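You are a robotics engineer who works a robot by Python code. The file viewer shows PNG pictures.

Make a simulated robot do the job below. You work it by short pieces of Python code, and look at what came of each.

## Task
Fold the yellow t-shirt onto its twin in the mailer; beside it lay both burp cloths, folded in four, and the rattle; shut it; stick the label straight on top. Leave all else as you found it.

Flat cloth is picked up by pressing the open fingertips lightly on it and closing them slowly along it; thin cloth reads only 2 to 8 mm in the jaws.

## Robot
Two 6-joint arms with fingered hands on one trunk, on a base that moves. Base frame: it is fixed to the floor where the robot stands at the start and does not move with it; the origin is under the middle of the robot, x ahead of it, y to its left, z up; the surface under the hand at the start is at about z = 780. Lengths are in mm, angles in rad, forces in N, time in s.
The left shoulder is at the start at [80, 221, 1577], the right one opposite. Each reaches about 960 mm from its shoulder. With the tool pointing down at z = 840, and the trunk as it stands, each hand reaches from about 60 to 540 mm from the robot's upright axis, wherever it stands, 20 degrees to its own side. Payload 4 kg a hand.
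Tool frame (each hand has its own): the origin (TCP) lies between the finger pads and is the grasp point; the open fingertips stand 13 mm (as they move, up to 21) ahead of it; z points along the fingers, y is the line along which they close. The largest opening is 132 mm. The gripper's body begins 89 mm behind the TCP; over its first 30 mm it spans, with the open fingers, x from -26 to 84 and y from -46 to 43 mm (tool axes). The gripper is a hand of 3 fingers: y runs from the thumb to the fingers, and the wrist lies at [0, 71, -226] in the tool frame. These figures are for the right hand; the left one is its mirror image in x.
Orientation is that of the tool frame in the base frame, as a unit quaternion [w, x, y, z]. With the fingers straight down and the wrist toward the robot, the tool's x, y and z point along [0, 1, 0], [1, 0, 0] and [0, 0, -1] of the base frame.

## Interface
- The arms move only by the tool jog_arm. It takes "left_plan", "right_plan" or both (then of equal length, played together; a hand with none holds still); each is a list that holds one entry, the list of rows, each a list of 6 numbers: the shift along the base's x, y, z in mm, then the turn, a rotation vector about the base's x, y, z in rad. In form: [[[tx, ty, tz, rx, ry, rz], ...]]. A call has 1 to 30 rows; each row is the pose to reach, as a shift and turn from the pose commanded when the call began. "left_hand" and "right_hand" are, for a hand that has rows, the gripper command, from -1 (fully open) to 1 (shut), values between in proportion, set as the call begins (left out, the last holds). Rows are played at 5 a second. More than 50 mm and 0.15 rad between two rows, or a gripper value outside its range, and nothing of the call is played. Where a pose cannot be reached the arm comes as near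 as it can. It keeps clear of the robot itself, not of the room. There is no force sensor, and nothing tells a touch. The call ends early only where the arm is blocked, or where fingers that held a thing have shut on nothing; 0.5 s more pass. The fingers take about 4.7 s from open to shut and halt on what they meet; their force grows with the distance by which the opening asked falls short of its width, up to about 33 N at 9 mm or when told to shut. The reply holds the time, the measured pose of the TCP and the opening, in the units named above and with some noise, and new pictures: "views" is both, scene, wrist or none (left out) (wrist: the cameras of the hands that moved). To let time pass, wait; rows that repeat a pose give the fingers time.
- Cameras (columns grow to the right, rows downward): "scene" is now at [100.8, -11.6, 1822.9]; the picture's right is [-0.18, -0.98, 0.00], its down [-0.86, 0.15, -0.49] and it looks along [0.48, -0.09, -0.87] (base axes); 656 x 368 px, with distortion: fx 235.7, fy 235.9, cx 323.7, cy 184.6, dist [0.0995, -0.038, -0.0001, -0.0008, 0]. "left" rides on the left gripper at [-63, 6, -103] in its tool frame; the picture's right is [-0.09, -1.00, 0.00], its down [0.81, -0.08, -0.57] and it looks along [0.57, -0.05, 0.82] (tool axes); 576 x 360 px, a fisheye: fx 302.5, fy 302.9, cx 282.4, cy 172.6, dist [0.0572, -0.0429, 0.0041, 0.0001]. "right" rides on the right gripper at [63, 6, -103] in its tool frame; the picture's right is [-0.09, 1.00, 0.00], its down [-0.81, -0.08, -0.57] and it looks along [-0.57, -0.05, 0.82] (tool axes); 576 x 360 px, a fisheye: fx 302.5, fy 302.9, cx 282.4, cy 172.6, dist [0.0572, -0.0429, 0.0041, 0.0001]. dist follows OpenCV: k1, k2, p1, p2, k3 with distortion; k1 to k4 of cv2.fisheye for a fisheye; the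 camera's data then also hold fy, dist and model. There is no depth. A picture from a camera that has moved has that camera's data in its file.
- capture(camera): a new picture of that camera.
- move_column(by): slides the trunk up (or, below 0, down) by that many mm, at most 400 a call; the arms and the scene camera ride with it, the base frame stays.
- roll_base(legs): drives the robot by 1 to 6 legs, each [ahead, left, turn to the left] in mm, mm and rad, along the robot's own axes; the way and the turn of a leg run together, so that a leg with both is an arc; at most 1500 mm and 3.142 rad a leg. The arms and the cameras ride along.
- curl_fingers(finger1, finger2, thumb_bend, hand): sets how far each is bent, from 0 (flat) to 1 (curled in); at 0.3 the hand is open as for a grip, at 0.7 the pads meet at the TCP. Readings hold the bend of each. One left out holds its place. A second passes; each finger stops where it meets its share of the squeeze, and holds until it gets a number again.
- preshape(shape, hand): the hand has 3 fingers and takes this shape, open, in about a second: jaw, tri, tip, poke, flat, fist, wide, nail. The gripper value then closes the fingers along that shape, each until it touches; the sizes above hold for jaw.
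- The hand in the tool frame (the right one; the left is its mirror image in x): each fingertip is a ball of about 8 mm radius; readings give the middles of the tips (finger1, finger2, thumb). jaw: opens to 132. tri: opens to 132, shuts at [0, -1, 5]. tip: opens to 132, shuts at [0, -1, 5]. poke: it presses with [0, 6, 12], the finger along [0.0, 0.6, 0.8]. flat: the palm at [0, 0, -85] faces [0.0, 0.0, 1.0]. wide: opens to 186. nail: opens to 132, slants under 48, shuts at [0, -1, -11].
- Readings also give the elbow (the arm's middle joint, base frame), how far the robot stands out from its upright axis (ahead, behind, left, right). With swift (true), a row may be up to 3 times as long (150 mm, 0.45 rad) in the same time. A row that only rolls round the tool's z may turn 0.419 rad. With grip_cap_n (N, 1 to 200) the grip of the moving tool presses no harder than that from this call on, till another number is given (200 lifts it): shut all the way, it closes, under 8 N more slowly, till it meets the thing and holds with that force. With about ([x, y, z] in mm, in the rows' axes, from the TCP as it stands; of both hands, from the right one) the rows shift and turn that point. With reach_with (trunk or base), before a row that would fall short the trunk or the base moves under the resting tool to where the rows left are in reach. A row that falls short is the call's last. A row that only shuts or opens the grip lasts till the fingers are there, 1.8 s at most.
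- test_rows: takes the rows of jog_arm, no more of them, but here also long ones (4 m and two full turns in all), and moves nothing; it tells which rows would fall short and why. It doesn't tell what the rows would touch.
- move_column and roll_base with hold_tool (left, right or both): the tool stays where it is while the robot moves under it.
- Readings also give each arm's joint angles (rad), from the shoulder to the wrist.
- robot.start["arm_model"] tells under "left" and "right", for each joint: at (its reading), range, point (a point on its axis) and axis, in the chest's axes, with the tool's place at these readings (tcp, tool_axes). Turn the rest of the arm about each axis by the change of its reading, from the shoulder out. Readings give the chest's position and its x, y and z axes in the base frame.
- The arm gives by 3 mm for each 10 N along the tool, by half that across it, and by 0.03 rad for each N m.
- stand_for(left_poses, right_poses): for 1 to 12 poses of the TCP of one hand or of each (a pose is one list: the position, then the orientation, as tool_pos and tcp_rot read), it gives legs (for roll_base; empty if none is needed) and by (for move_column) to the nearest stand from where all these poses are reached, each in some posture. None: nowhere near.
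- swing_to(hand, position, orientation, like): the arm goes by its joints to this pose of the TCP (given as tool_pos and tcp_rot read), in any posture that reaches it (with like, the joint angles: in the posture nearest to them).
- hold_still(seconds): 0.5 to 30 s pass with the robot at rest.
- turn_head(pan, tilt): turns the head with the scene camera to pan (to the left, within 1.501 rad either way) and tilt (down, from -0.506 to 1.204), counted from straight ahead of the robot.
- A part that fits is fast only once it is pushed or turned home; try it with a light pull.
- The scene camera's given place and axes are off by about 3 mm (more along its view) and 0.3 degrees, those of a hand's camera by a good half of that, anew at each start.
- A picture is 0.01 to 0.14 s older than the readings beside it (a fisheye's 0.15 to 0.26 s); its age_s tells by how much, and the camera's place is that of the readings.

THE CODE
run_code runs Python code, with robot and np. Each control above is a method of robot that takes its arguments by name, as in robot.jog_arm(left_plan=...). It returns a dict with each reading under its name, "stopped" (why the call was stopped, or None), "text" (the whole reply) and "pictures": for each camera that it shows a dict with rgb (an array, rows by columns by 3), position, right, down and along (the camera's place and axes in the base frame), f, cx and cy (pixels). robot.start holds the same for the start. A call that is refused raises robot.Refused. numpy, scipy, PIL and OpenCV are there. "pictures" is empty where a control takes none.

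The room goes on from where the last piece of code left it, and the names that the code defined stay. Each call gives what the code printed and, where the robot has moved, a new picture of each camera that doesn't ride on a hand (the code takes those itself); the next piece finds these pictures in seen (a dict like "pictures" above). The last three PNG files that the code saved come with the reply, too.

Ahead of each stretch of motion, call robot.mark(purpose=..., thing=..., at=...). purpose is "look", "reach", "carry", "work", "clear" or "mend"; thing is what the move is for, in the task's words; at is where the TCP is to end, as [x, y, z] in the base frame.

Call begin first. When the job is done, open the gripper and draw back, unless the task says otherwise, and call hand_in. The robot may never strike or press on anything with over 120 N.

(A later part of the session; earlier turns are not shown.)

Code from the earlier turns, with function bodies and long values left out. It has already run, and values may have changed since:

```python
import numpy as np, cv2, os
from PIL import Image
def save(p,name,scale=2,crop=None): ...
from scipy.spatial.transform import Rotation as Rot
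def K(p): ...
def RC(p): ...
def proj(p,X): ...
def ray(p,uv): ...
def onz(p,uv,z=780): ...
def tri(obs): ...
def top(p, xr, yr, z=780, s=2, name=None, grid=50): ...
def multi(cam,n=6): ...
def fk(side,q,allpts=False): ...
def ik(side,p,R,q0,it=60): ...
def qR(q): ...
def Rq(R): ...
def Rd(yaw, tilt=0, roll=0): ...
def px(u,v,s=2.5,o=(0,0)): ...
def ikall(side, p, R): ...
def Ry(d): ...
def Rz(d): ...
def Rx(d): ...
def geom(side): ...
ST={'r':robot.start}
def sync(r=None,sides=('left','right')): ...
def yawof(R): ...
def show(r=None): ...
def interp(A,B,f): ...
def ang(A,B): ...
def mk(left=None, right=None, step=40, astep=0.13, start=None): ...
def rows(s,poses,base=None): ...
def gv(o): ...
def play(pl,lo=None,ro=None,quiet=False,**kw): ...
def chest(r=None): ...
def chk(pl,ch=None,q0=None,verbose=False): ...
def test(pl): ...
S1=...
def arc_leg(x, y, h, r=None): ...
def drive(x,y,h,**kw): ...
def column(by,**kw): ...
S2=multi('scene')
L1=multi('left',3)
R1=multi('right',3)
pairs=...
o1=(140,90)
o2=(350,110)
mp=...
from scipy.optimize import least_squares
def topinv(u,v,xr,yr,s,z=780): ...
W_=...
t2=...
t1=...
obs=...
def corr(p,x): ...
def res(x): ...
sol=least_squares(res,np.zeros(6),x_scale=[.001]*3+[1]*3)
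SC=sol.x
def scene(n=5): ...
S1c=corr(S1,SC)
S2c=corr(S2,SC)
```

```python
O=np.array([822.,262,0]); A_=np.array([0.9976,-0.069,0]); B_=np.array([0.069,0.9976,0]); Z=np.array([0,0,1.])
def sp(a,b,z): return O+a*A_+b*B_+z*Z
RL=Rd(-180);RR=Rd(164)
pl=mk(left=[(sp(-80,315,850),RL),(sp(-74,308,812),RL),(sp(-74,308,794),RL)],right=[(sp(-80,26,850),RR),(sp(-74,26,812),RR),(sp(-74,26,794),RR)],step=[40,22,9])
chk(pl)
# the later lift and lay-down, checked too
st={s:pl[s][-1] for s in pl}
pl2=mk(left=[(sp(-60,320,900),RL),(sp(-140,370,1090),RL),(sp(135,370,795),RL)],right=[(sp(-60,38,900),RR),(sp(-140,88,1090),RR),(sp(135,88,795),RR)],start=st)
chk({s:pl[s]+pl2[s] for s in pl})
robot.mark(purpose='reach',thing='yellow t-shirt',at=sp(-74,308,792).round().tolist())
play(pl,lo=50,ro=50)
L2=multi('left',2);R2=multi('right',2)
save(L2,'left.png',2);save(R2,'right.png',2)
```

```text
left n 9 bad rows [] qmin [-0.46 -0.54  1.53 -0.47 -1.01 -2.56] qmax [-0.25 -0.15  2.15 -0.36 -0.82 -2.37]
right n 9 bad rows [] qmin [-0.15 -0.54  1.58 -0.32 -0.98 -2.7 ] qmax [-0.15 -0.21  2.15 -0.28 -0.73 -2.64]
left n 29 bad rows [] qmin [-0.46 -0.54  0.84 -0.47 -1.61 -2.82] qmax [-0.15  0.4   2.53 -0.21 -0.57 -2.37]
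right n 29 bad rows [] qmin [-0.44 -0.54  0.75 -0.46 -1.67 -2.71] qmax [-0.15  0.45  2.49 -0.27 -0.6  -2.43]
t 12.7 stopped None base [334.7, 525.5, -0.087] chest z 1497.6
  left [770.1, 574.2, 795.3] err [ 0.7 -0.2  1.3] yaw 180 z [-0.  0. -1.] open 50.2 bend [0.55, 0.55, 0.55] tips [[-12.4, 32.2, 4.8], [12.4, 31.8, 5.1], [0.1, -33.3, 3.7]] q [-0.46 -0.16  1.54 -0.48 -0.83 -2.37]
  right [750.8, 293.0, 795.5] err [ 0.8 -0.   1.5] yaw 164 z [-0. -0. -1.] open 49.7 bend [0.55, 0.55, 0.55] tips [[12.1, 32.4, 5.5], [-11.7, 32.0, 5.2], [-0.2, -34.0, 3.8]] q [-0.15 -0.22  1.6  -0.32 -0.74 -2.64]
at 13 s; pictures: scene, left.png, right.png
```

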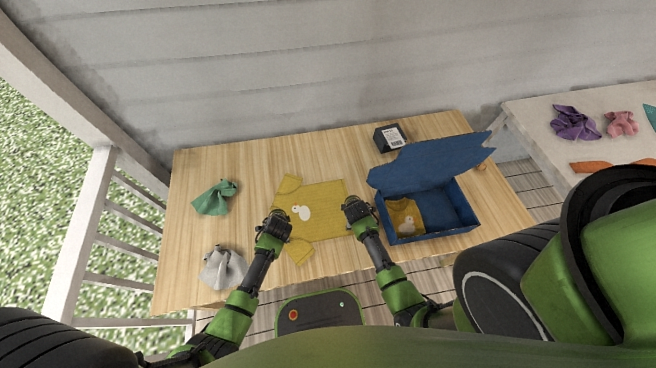

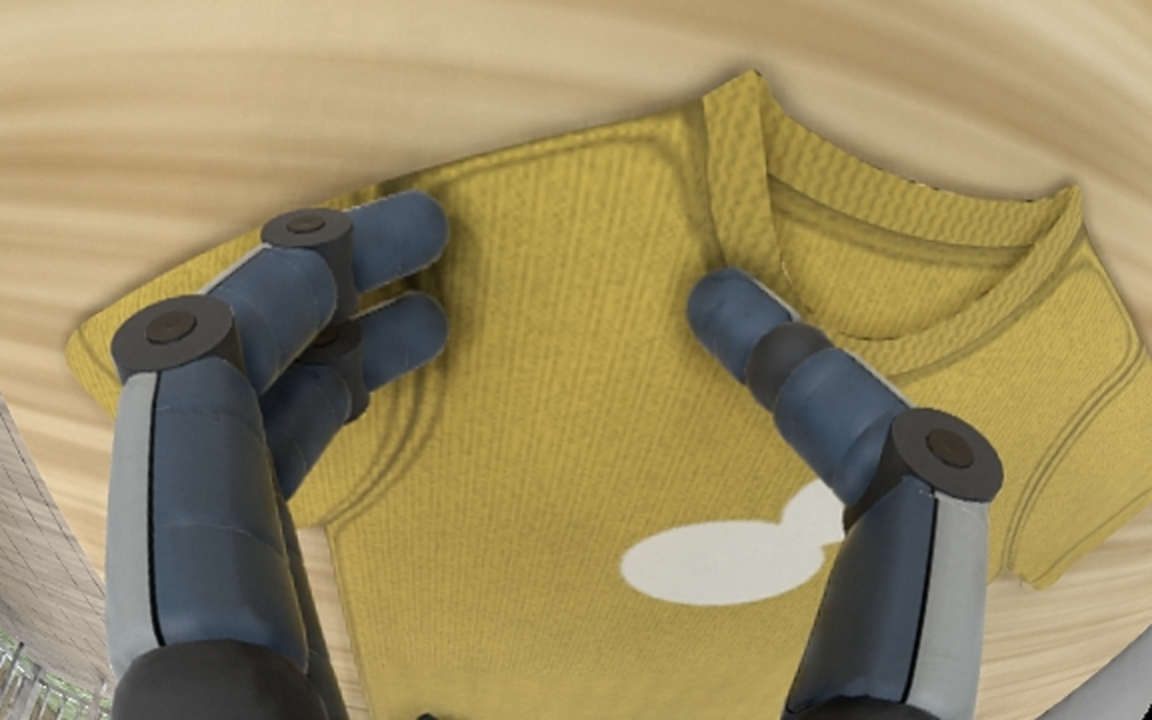

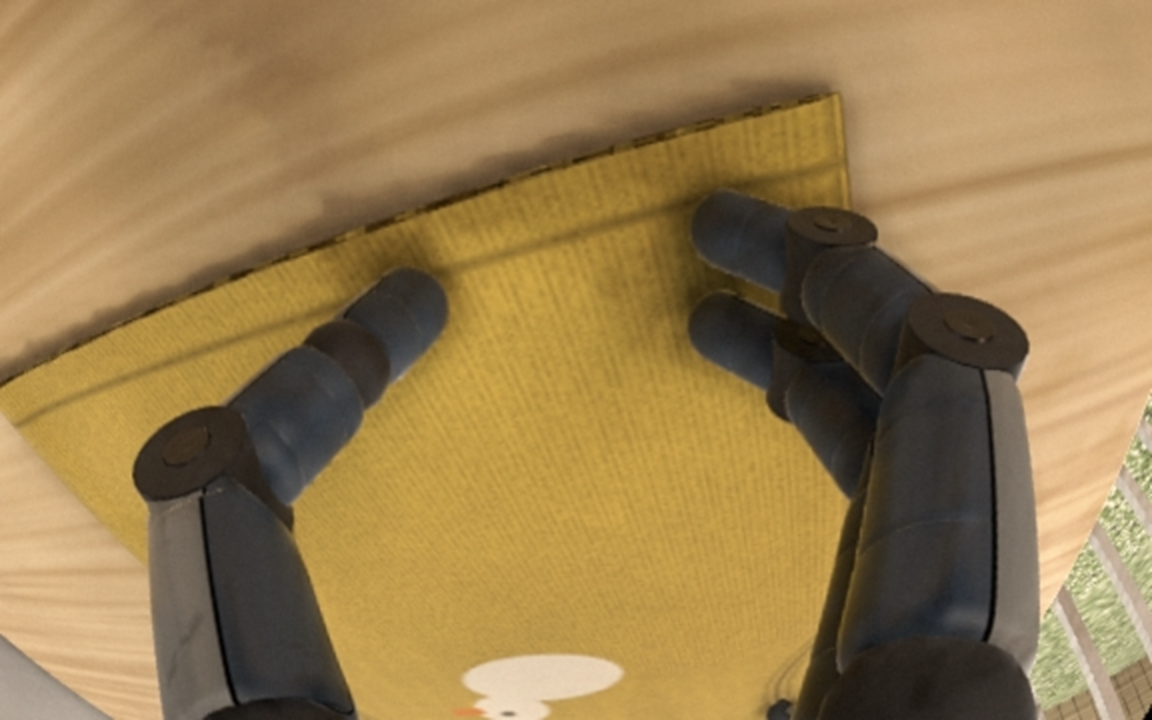

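```python
robot.mark(purpose='reach',thing='yellow t-shirt',at=sp(-74,308,789).round().tolist())
pl=mk(left=[(sp(-74,308,789),RL)],right=[(sp(-74,26,789),RR)],step=3)
play(pl)
L2=multi('left',2);R2=multi('right',2)
save(L2,'left.png',2);save(R2,'right.png',2)
```

```text
t 13.8 stopped None base [334.7, 525.5, -0.087] chest z 1497.6
  left [770.3, 574.1, 795.2] err [ 0.9 -0.3  6.2] yaw 180 z [ 0.  0. -1.] open 49.9 bend [0.55, 0.55, 0.55] tips [[-11.9, 33.4, 4.9], [11.9, 32.9, 5.4], [0.1, -33.3, 3.7]] q [-0.46 -0.15  1.53 -0.48 -0.82 -2.37]
  right [751.3, 293.0, 795.1] err [ 1.3 -0.   6.1] yaw 164 z [ 0. -0. -1.] open 49.7 bend [0.55, 0.55, 0.55] tips [[12.1, 32.4, 5.5], [-12.0, 33.3, 5.0], [0.2, -32.7, 3.8]] q [-0.14 -0.21  1.59 -0.32 -0.73 -2.64]
at 14 s; pictures: scene, left.png, right.png
```

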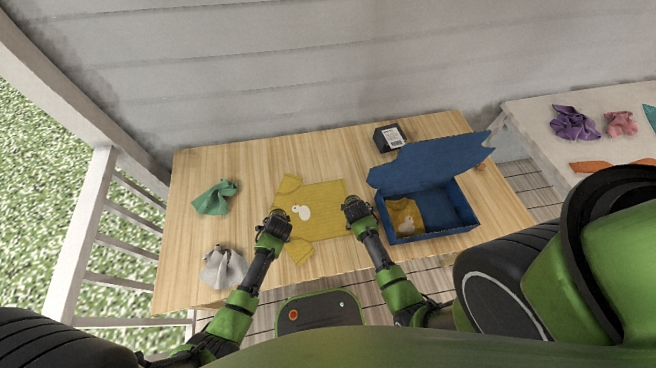

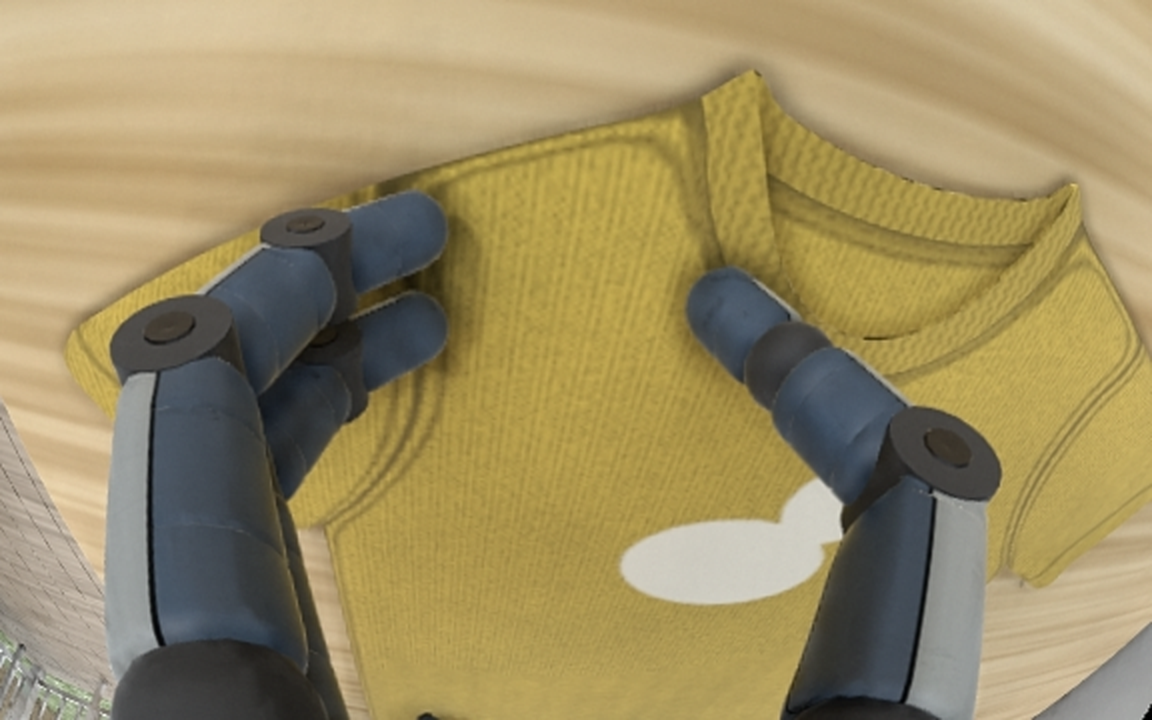

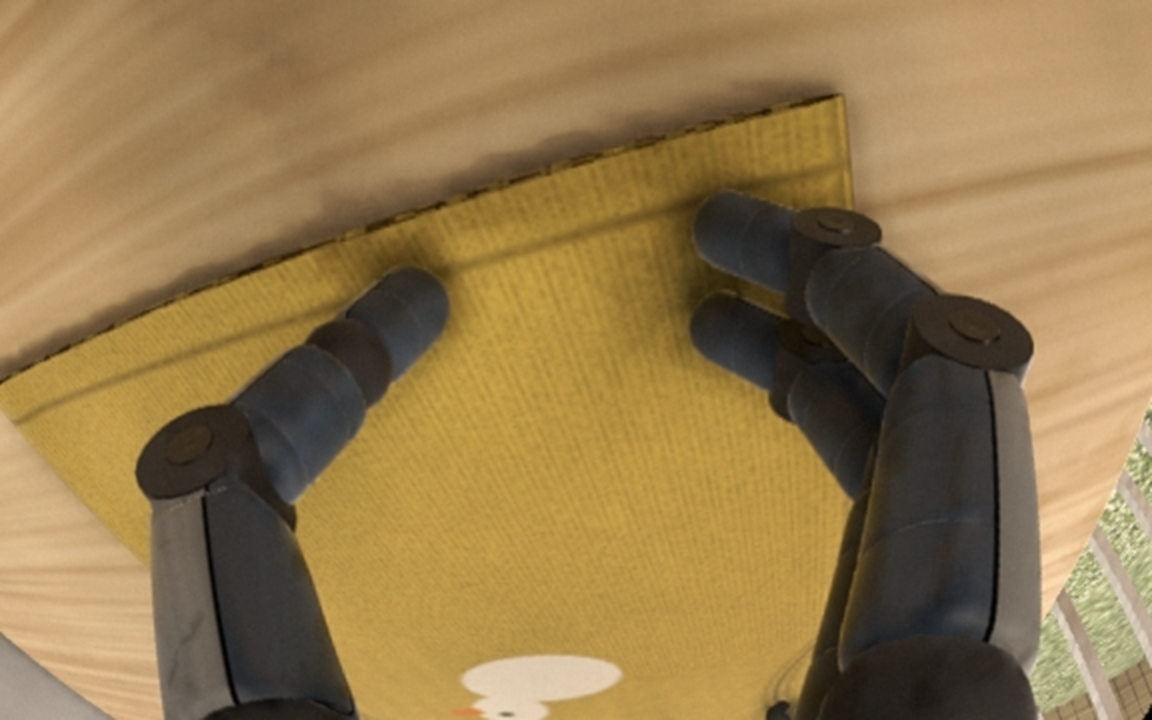

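```python
def both(n=2,s=2):
    global Lp,Rp
    Lp=multi('left',n);Rp=multi('right',n); save(Lp,'left.png',s);save(Rp,'right.png',s)
robot.mark(purpose='work',thing='yellow t-shirt',at=sp(-74,308,793).round().tolist())
pl={'left':[(sp(-74,308,793),RL)]*11,'right':[(sp(-74,26,793),RR)]*11}
play(pl,lo=0,ro=0)
print(ST['r']['text'][:300])
both()
```

```text
t 16.6 stopped None base [334.6, 525.5, -0.087] chest z 1497.3
  left [769.5, 573.7, 796.2] err [ 0.1 -0.7  3.2] yaw 180 z [ 0. -0. -1.] open 0.2 bend [0.71, 0.71, 0.67] tips [[-11.7, 4.7, 5.9], [12.1, 6.0, 6.4], [0.0, -14.1, 3.9]] q [-0.47 -0.16  1.54 -0.48 -0.83 -2.37]
  right [750.4, 293.6, 795.7] err [0.4 0.6 2.7] yaw 164 z [ 0.  0. -1.] open 0.2 bend [0.7, 0.7, 0.7] tips [[13.0, 9.3, 5.4], [-12.0, 7.7, 4.9], [0.3, -9.6, 3.9]] q [-0.15 -0.22  1.6  -0.32 -0.74 -2.64]
time: 16.6
left_tool_pos: [769.5, 573.7, 796.2]
left_tcp_rot: [0.001, -0.706, 0.708, -0.001]
left_opening: 0.2
left_shape: jaw
left_bend: [0.71, 0.71, 0.67]
left_fingertips: [[-11.7, 4.7, 5.9], [12.1, 6.0, 6.4], [0.0, -14.1, 3.9]]
left_joint angles: [-0.466, -0.157, 0.0, 1.545, -0.476, -0.826, -2.36
at 17 s; pictures: scene, left.png, right.png
```

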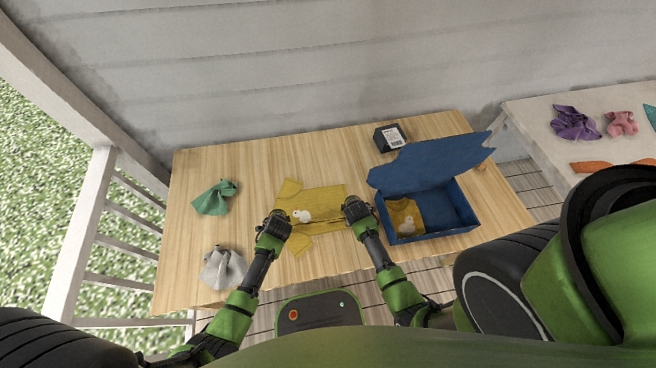

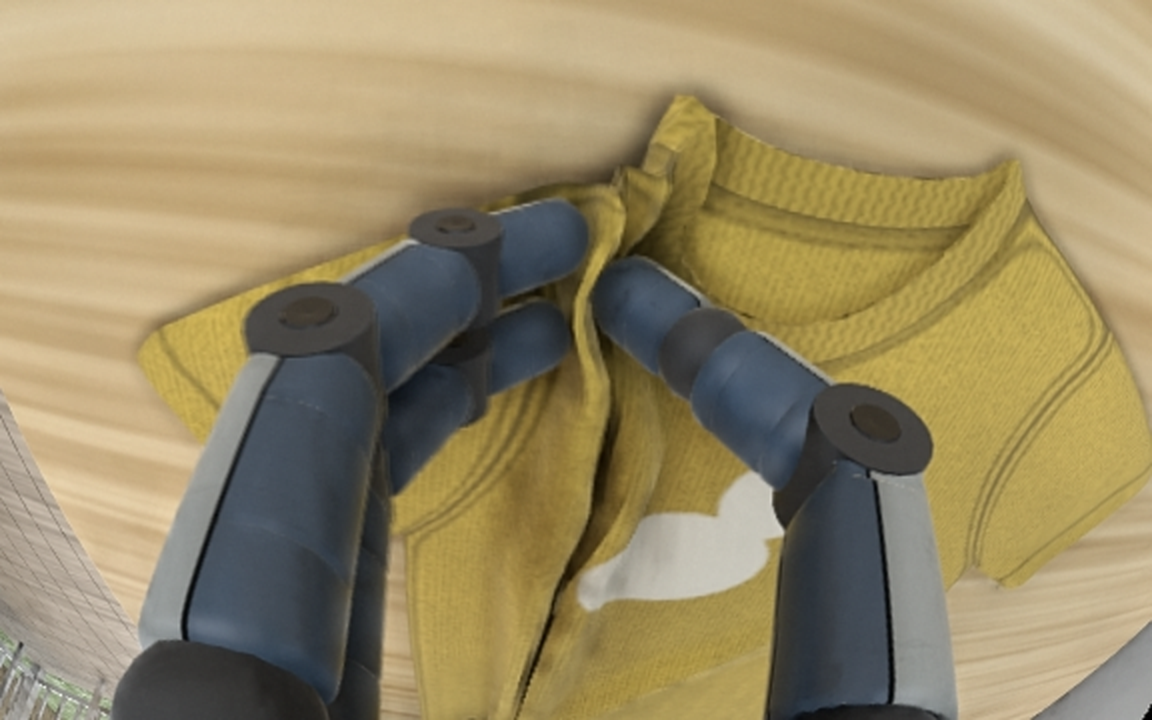

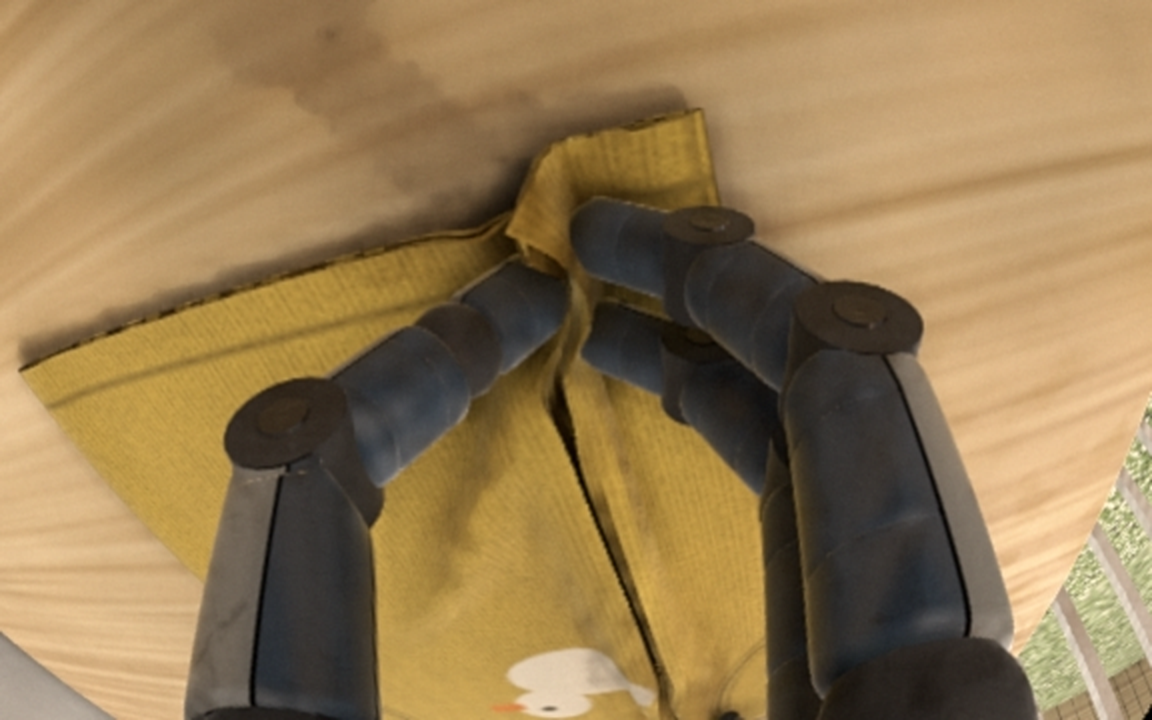

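```python
robot.mark(purpose='work',thing='yellow t-shirt',at=sp(-130,370,1090).round().tolist())
pl=mk(left=[(sp(-74,309,820),RL),(sp(-70,325,900),RL),(sp(-130,370,1090),RL)],right=[(sp(-74,25,820),RR),(sp(-70,41,900),RR),(sp(-130,86,1090),RR)],step=[14,25,30])
play(pl)
both()
S=scene(3); save(S,'c1.png',6,(200,130,440,300))
```

```text
t 20.4 stopped None base [334.7, 525.5, -0.087] chest z 1497.3
  left [718.3, 640.4, 1088.7] err [ 0.5  0.3 -1.3] yaw 180 z [-0.  0. -1.] open 2.0 bend [0.72, 0.72, 0.67] tips [[-12.0, 3.2, 5.5], [11.7, 4.0, 3.7], [-0.1, -10.3, 2.4]] q [-0.34 -0.25  2.52 -0.27 -1.61 -2.82]
  right [699.0, 356.6, 1088.8] err [ 0.8 -0.2 -1.2] yaw 164 z [-0. -0. -1.] open 0.7 bend [0.7, 0.7, 0.71] tips [[12.5, 7.7, 4.8], [-12.0, 7.7, 4.9], [0.0, -7.6, 4.2]] q [-0.42 -0.21  2.48 -0.38 -1.67 -2.69]
at 22 s; pictures: scene, left.png, right.png, c1.png
```

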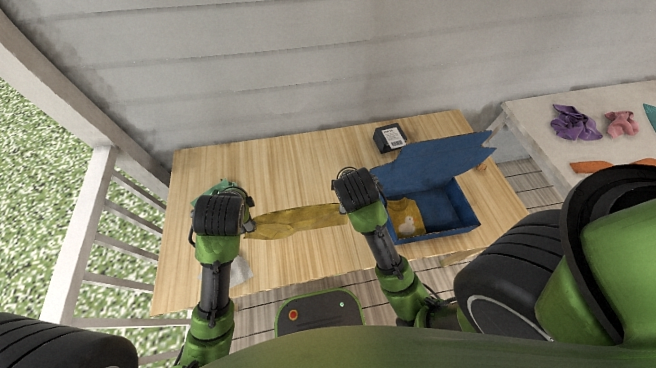

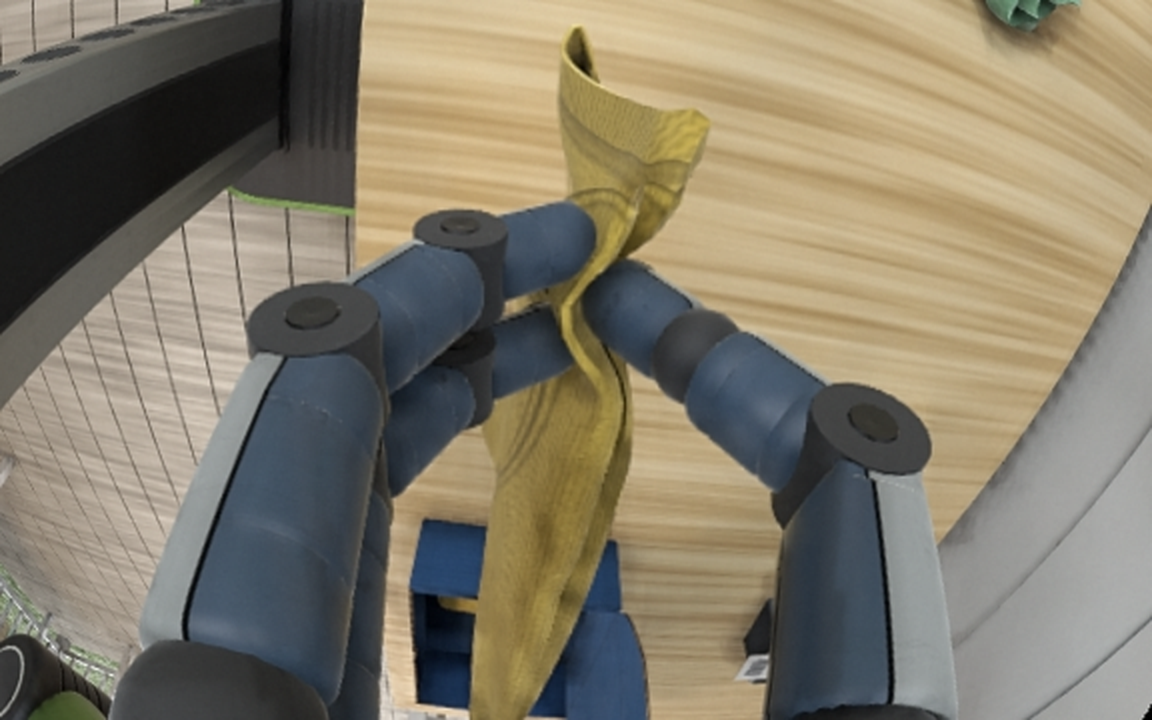

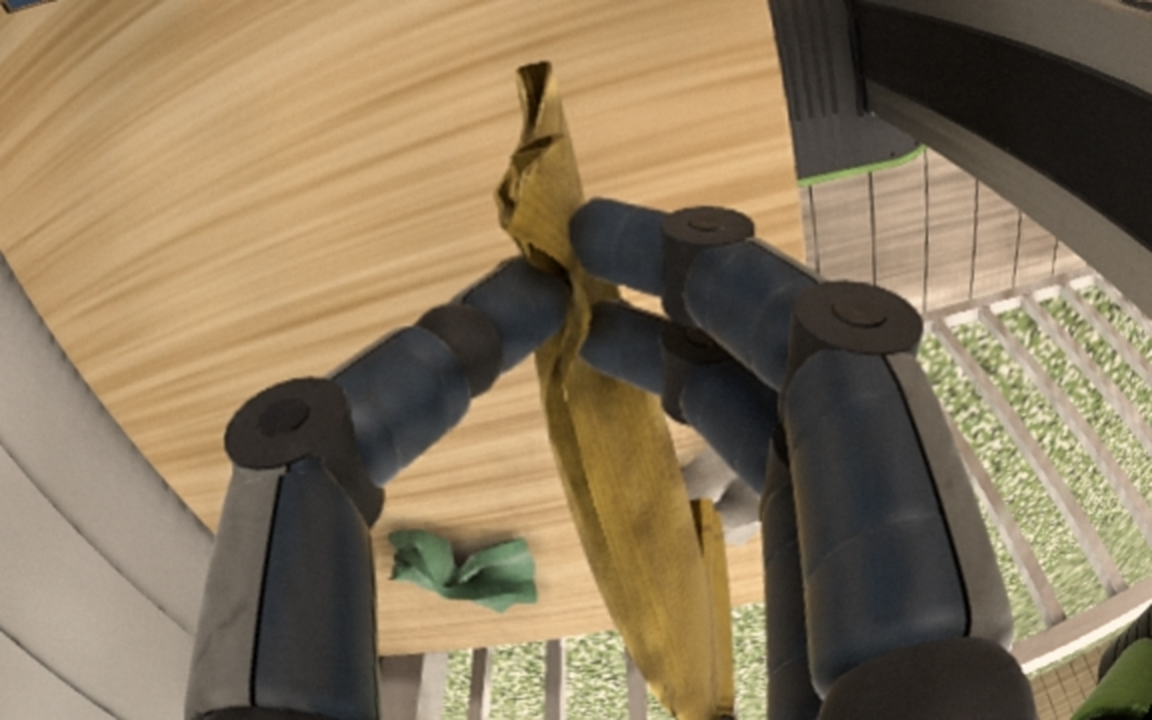

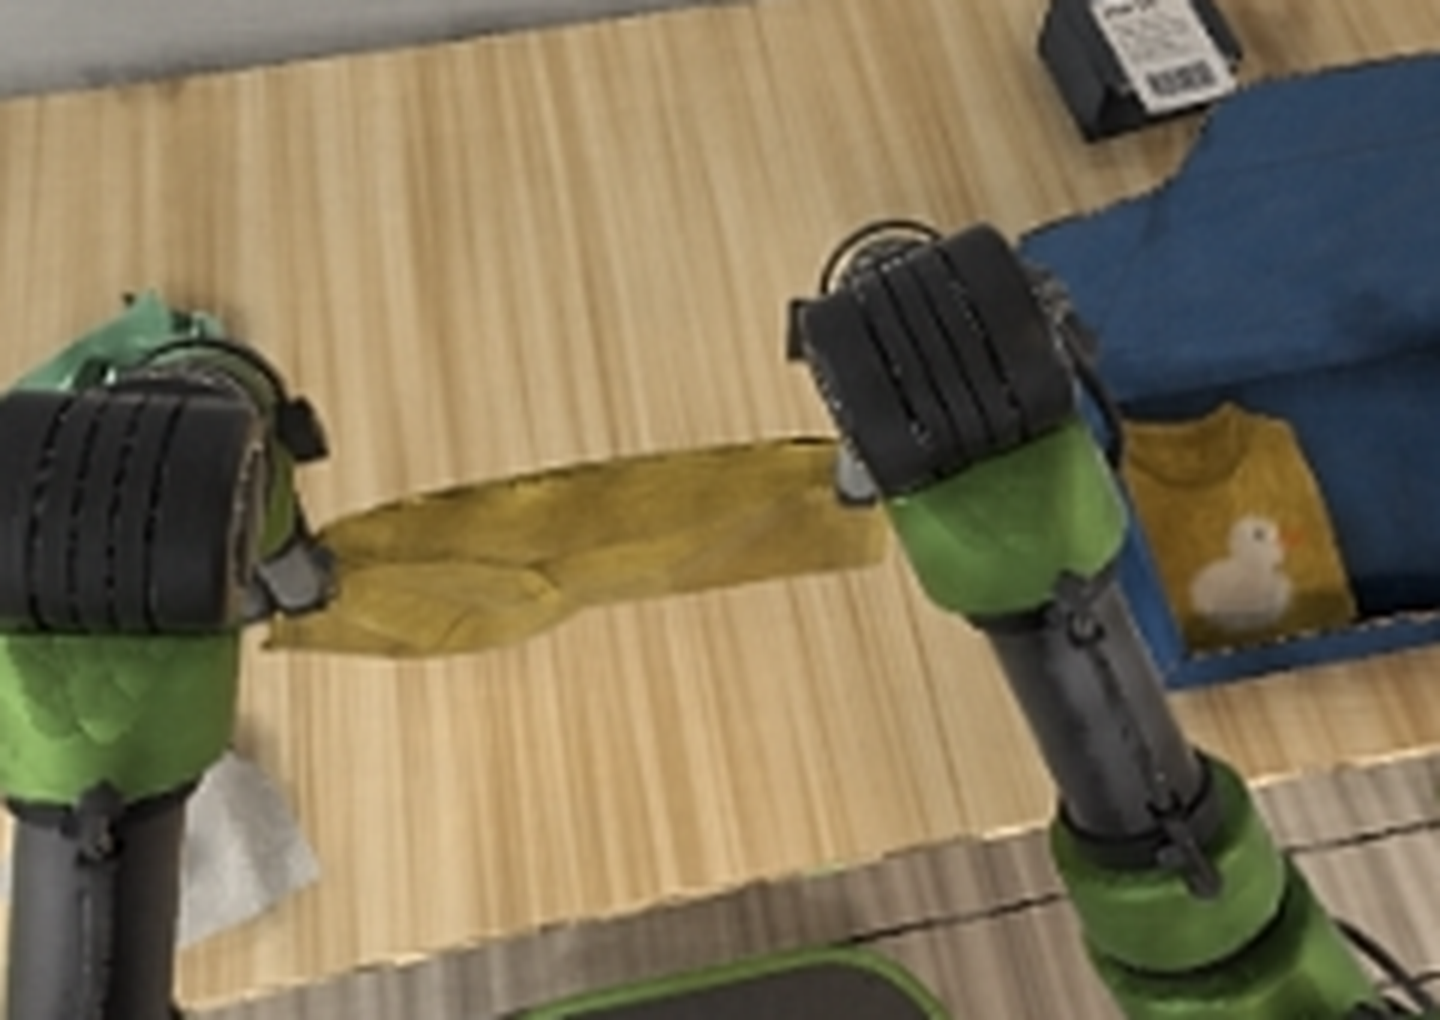

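```python
robot.mark(purpose='work',thing='yellow t-shirt',at=sp(160,370,801).round().tolist())
wp=[(-112,1072),(0,960),(100,855),(145,810),(160,801)]
pl=mk(left=[(sp(a,370,z),RL) for a,z in wp],right=[(sp(a,86,z),RR) for a,z in wp],step=[14,22,22,16,10])
chk(pl)
play(pl)
both()
S=scene(3); _=top(S,(560,1160),(200,800),782,2,'top.png',50)
```

```text
left n 23 bad rows [] qmin [-0.32 -0.23  0.71 -0.29 -1.58 -2.84] qmax [-0.14  0.49  2.47 -0.2  -0.54 -2.72]
right n 23 bad rows [] qmin [-0.4  -0.19  0.6  -0.49 -1.63 -2.69] qmax [-0.2   0.56  2.44 -0.31 -0.55 -2.41]
t 27.0 stopped None base [334.7, 525.5, -0.087] chest z 1497.3
  left [1008.4, 620.0, 799.3] err [ 1.3 -0.1 -1.7] yaw 180 z [-0.  0. -1.] open 2.0 bend [0.72, 0.72, 0.67] tips [[-12.0, 3.2, 5.5], [11.7, 4.0, 3.7], [0.3, -11.7, 3.2]] q [-0.14  0.47  0.75 -0.28 -0.55 -2.73]
  right [988.7, 337.2, 799.7] err [ 1.2  0.4 -1.3] yaw 164 z [-0. -0. -1.] open 0.7 bend [0.7, 0.7, 0.71] tips [[12.5, 7.7, 4.8], [-12.0, 7.7, 4.9], [0.0, -7.6, 4.2]] q [-0.2   0.53  0.65 -0.48 -0.57 -2.43]
at 27 s; pictures: scene, left.png, right.png, top.png
```

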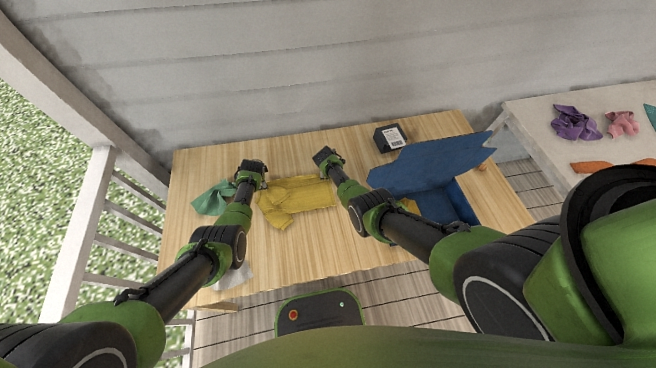

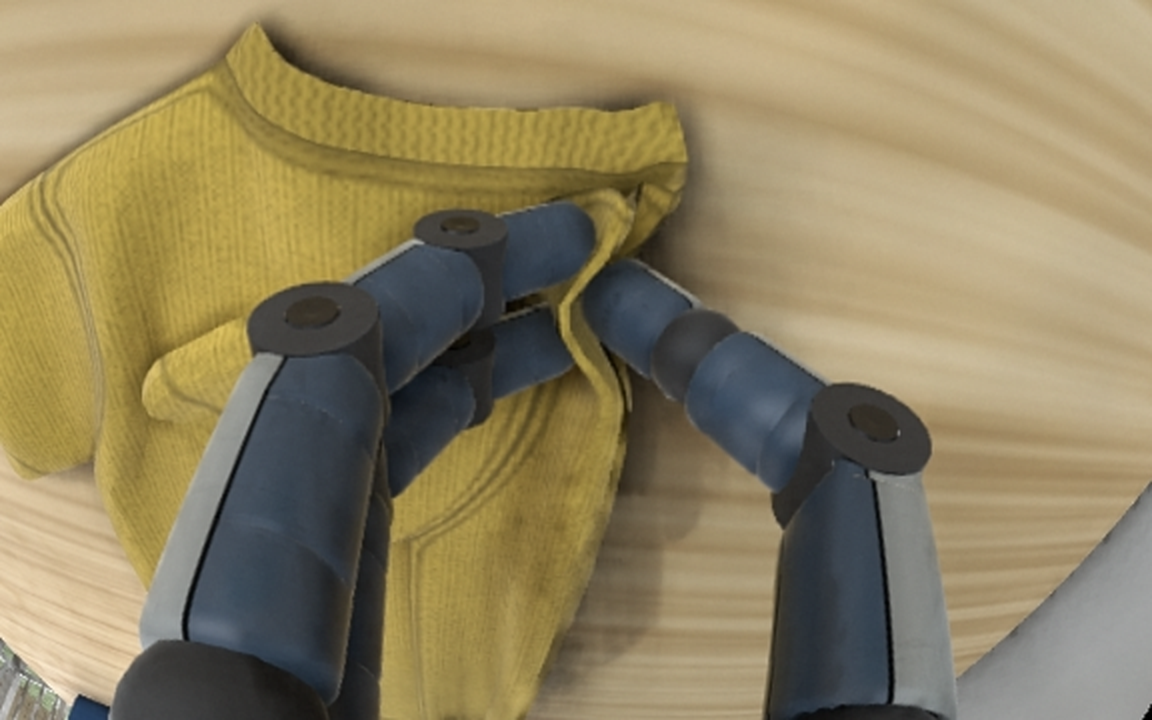

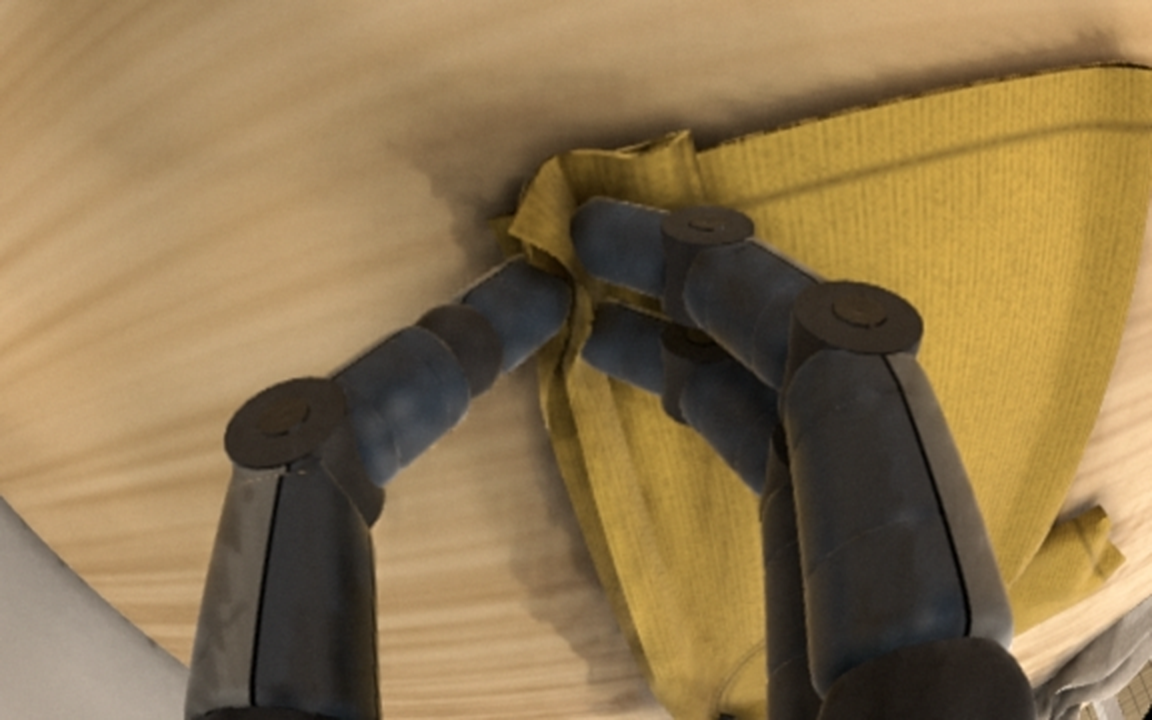

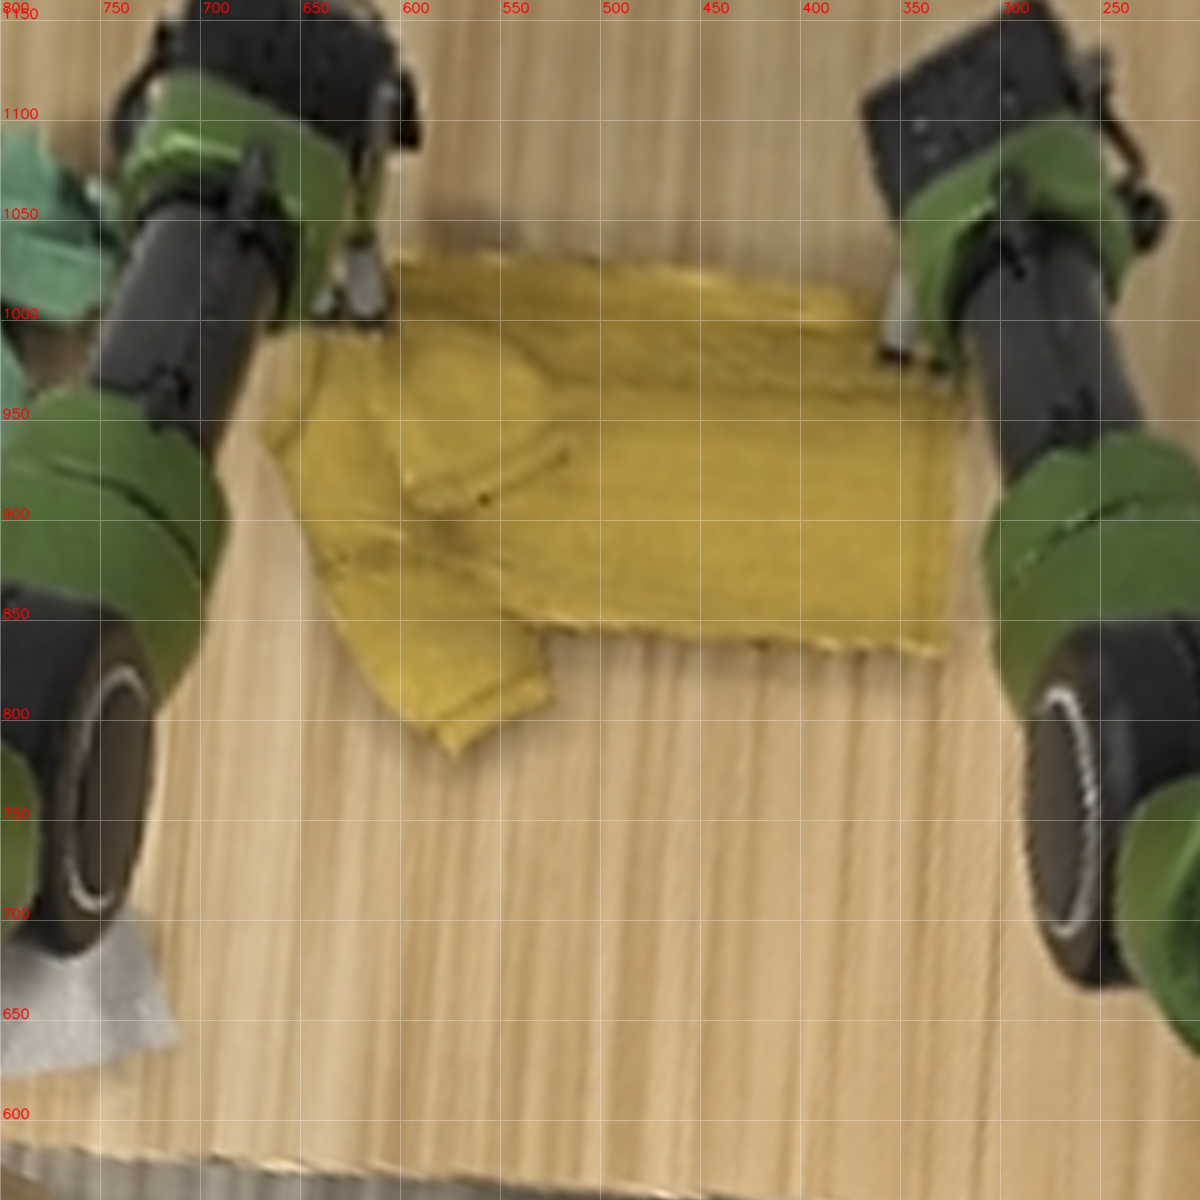

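```python
robot.mark(purpose='clear',thing='yellow t-shirt',at=sp(170,370,850).round().tolist())
wp=[(162,801),(166,802),(170,804),(174,808),(178,820),(176,850)]
pl={'left':[(sp(a,370,z),RL) for a,z in wp],'right':[(sp(a,86,z),RR) for a,z in wp]}
st={s:pl[s][-1] for s in pl}
p2=mk(left=[(sp(130,372,900),RL),((770,640,900),RL)],right=[(sp(130,86,900),RR),((770,345,900),RR)],start=st,step=45)
pl={s:pl[s]+p2[s] for s in pl}
chk(pl)
play(pl,lo=36,ro=36)
both()
S=scene(5); _=top(S,(700,1100),(250,750),782,3,'top.png',50)
```

```text
left n 13 bad rows [] qmin [-0.26 -0.27  0.67 -0.29 -1.03 -2.85] qmax [-0.13  0.53  1.95 -0.19 -0.53 -2.72]
right n 13 bad rows [] qmin [-0.31 -0.19  0.54 -0.5  -1.08 -2.64] qmax [-0.2   0.6   1.88 -0.31 -0.53 -2.4 ]
t 31.0 stopped None base [334.7, 525.5, -0.087] chest z 1497.3
  left [769.3, 639.8, 899.3] err [-0.7 -0.2 -0.7] yaw 180 z [-0.  0. -1.] open 36.3 bend [0.59, 0.59, 0.59] tips [[-12.0, 26.7, 4.7], [12.0, 26.1, 5.3], [-0.1, -27.5, 4.4]] q [-0.26 -0.28  1.96 -0.26 -1.03 -2.73]
  right [769.3, 345.0, 899.0] err [-0.7  0.  -1. ] yaw 164 z [-0. -0. -1.] open 37.2 bend [0.59, 0.59, 0.58] tips [[11.3, 26.6, 4.9], [-12.8, 25.8, 4.8], [0.5, -28.1, 4.4]] q [-0.31 -0.19  1.88 -0.36 -1.09 -2.57]
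at 31 s; pictures: scene, left.png, right.png, top.png
```

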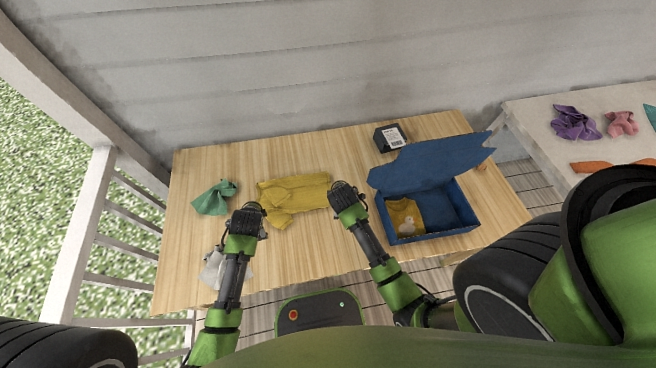

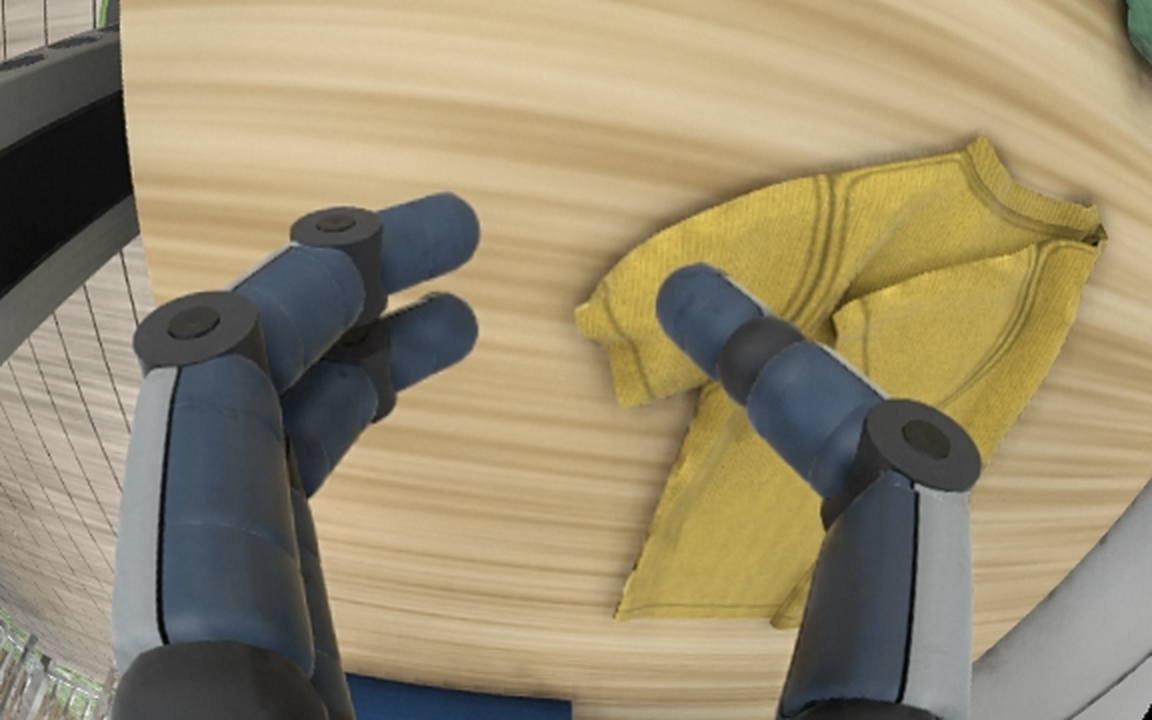

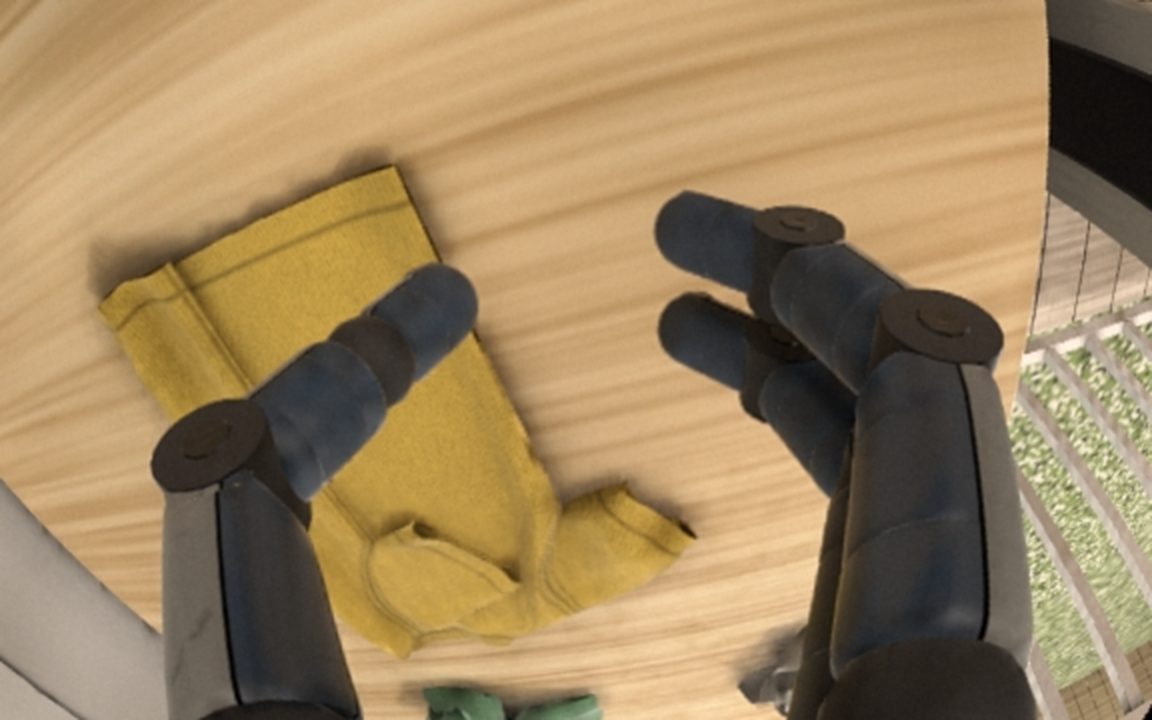

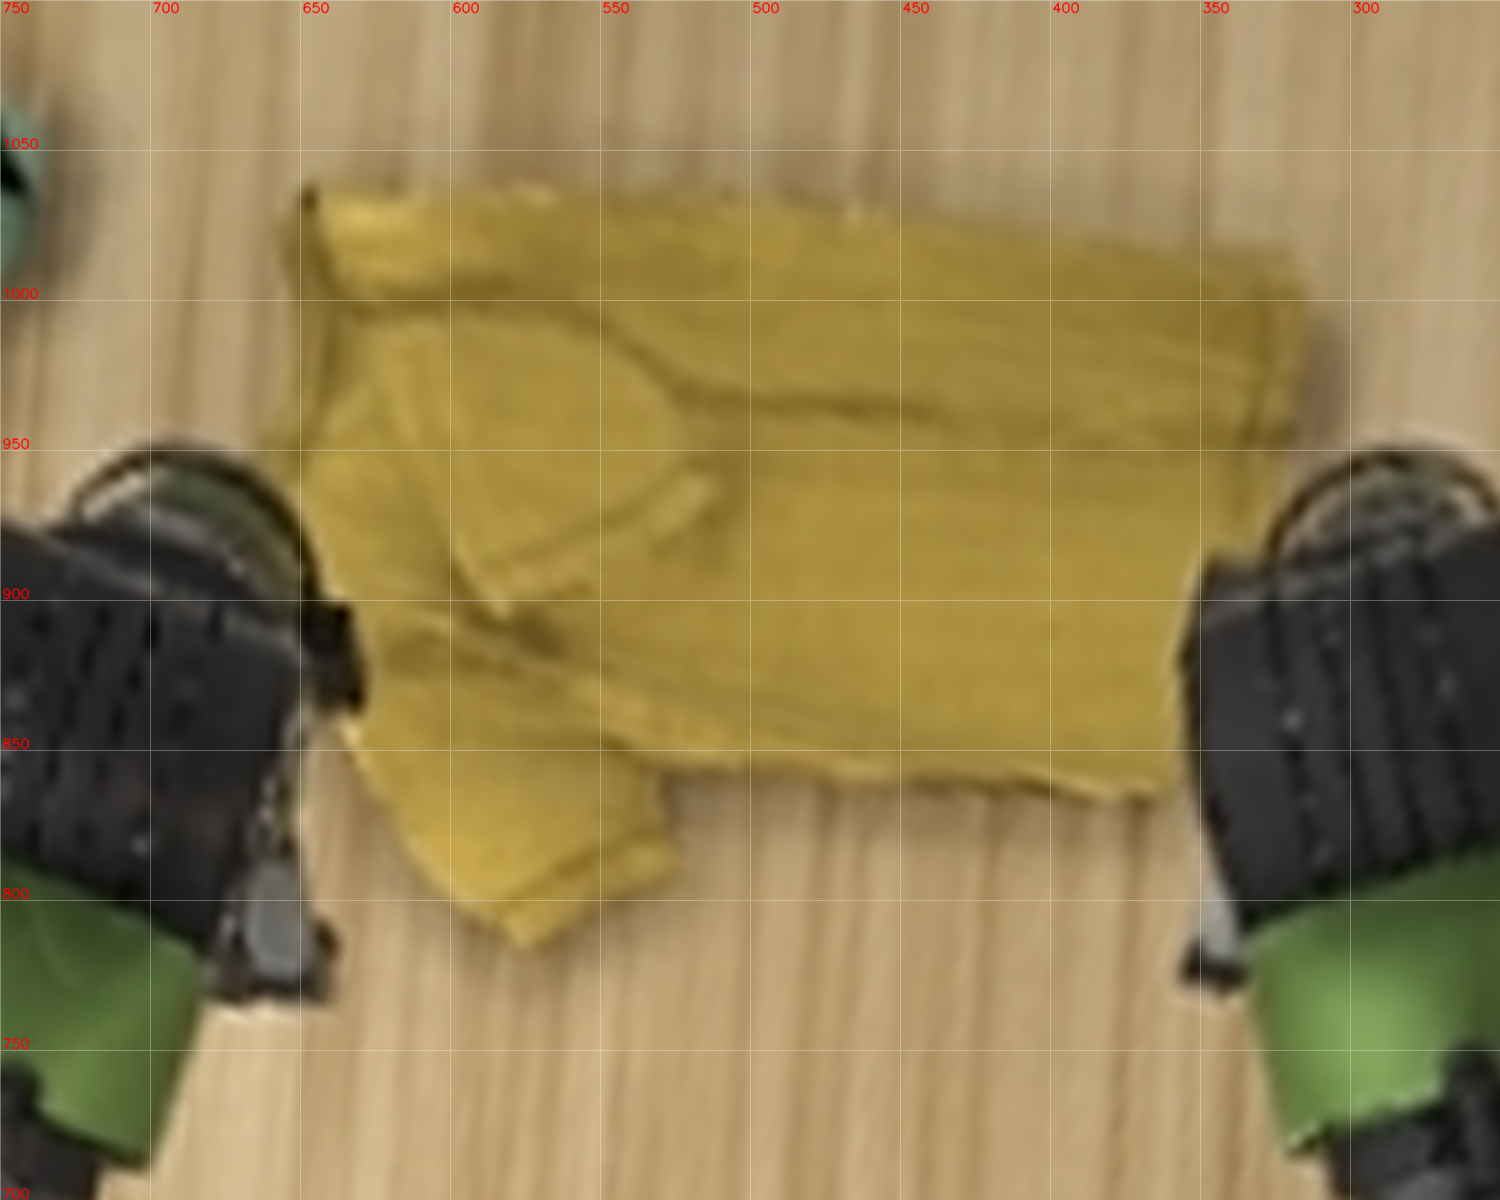

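```python
pairs={'hem near':((614,618),(398,166)),'flap hem':((772,622),(173,264)),'sleeve tip':((578,312),(696,538)),'sleeve low':((620,407),(624,484)),'flap sleeve tip':((833,313),(521,584)),'armpit':((703,388),(558,502))}
for k,(a,b) in pairs.items(): print(k,*tri([(Lp,px(*a,2)),(Rp,px(*b,2))]))
print('far fold hem',onz(Rp,[px(98,308,2)],788),'collar',onz(Lp,[px(982,134,2),px(1100,205,2),px(1107,238,2)],786))
Lq=multi('left',6);Rq_=multi('right',6)
save(Lq,'left.png',5,(270,55,570,325));save(Rq_,'right.png',5,(40,70,360,340))
a=top(Lq,(740,1060),(290,700),784,2);b=top(Rq_,(740,1060),(290,700),784,2)
Image.fromarray(np.hstack([a,b])).save('top.png')
```

```text
hem near [831.4 327.8 785. ] [0.6 0.6]
flap hem [951.2 321.  785.2] [0.6 0.6]
sleeve tip [779.7 574.9 792.2] [0.7 0.7]
sleeve low [805.6 521.  785.7] [0.4 0.4]
flap sleeve tip [891.8 583.8 789.5] [0.8 0.8]
armpit [845.9 529.7 778.2] [0.3 0.3]
far fold hem [[1009.9  319.2  788. ]] collar [[ 936.5  674.   786. ]
 [1026.5  660.   786. ]
 [1042.7  644.9  786. ]]
at 31 s; pictures: left.png, right.png, top.png
```

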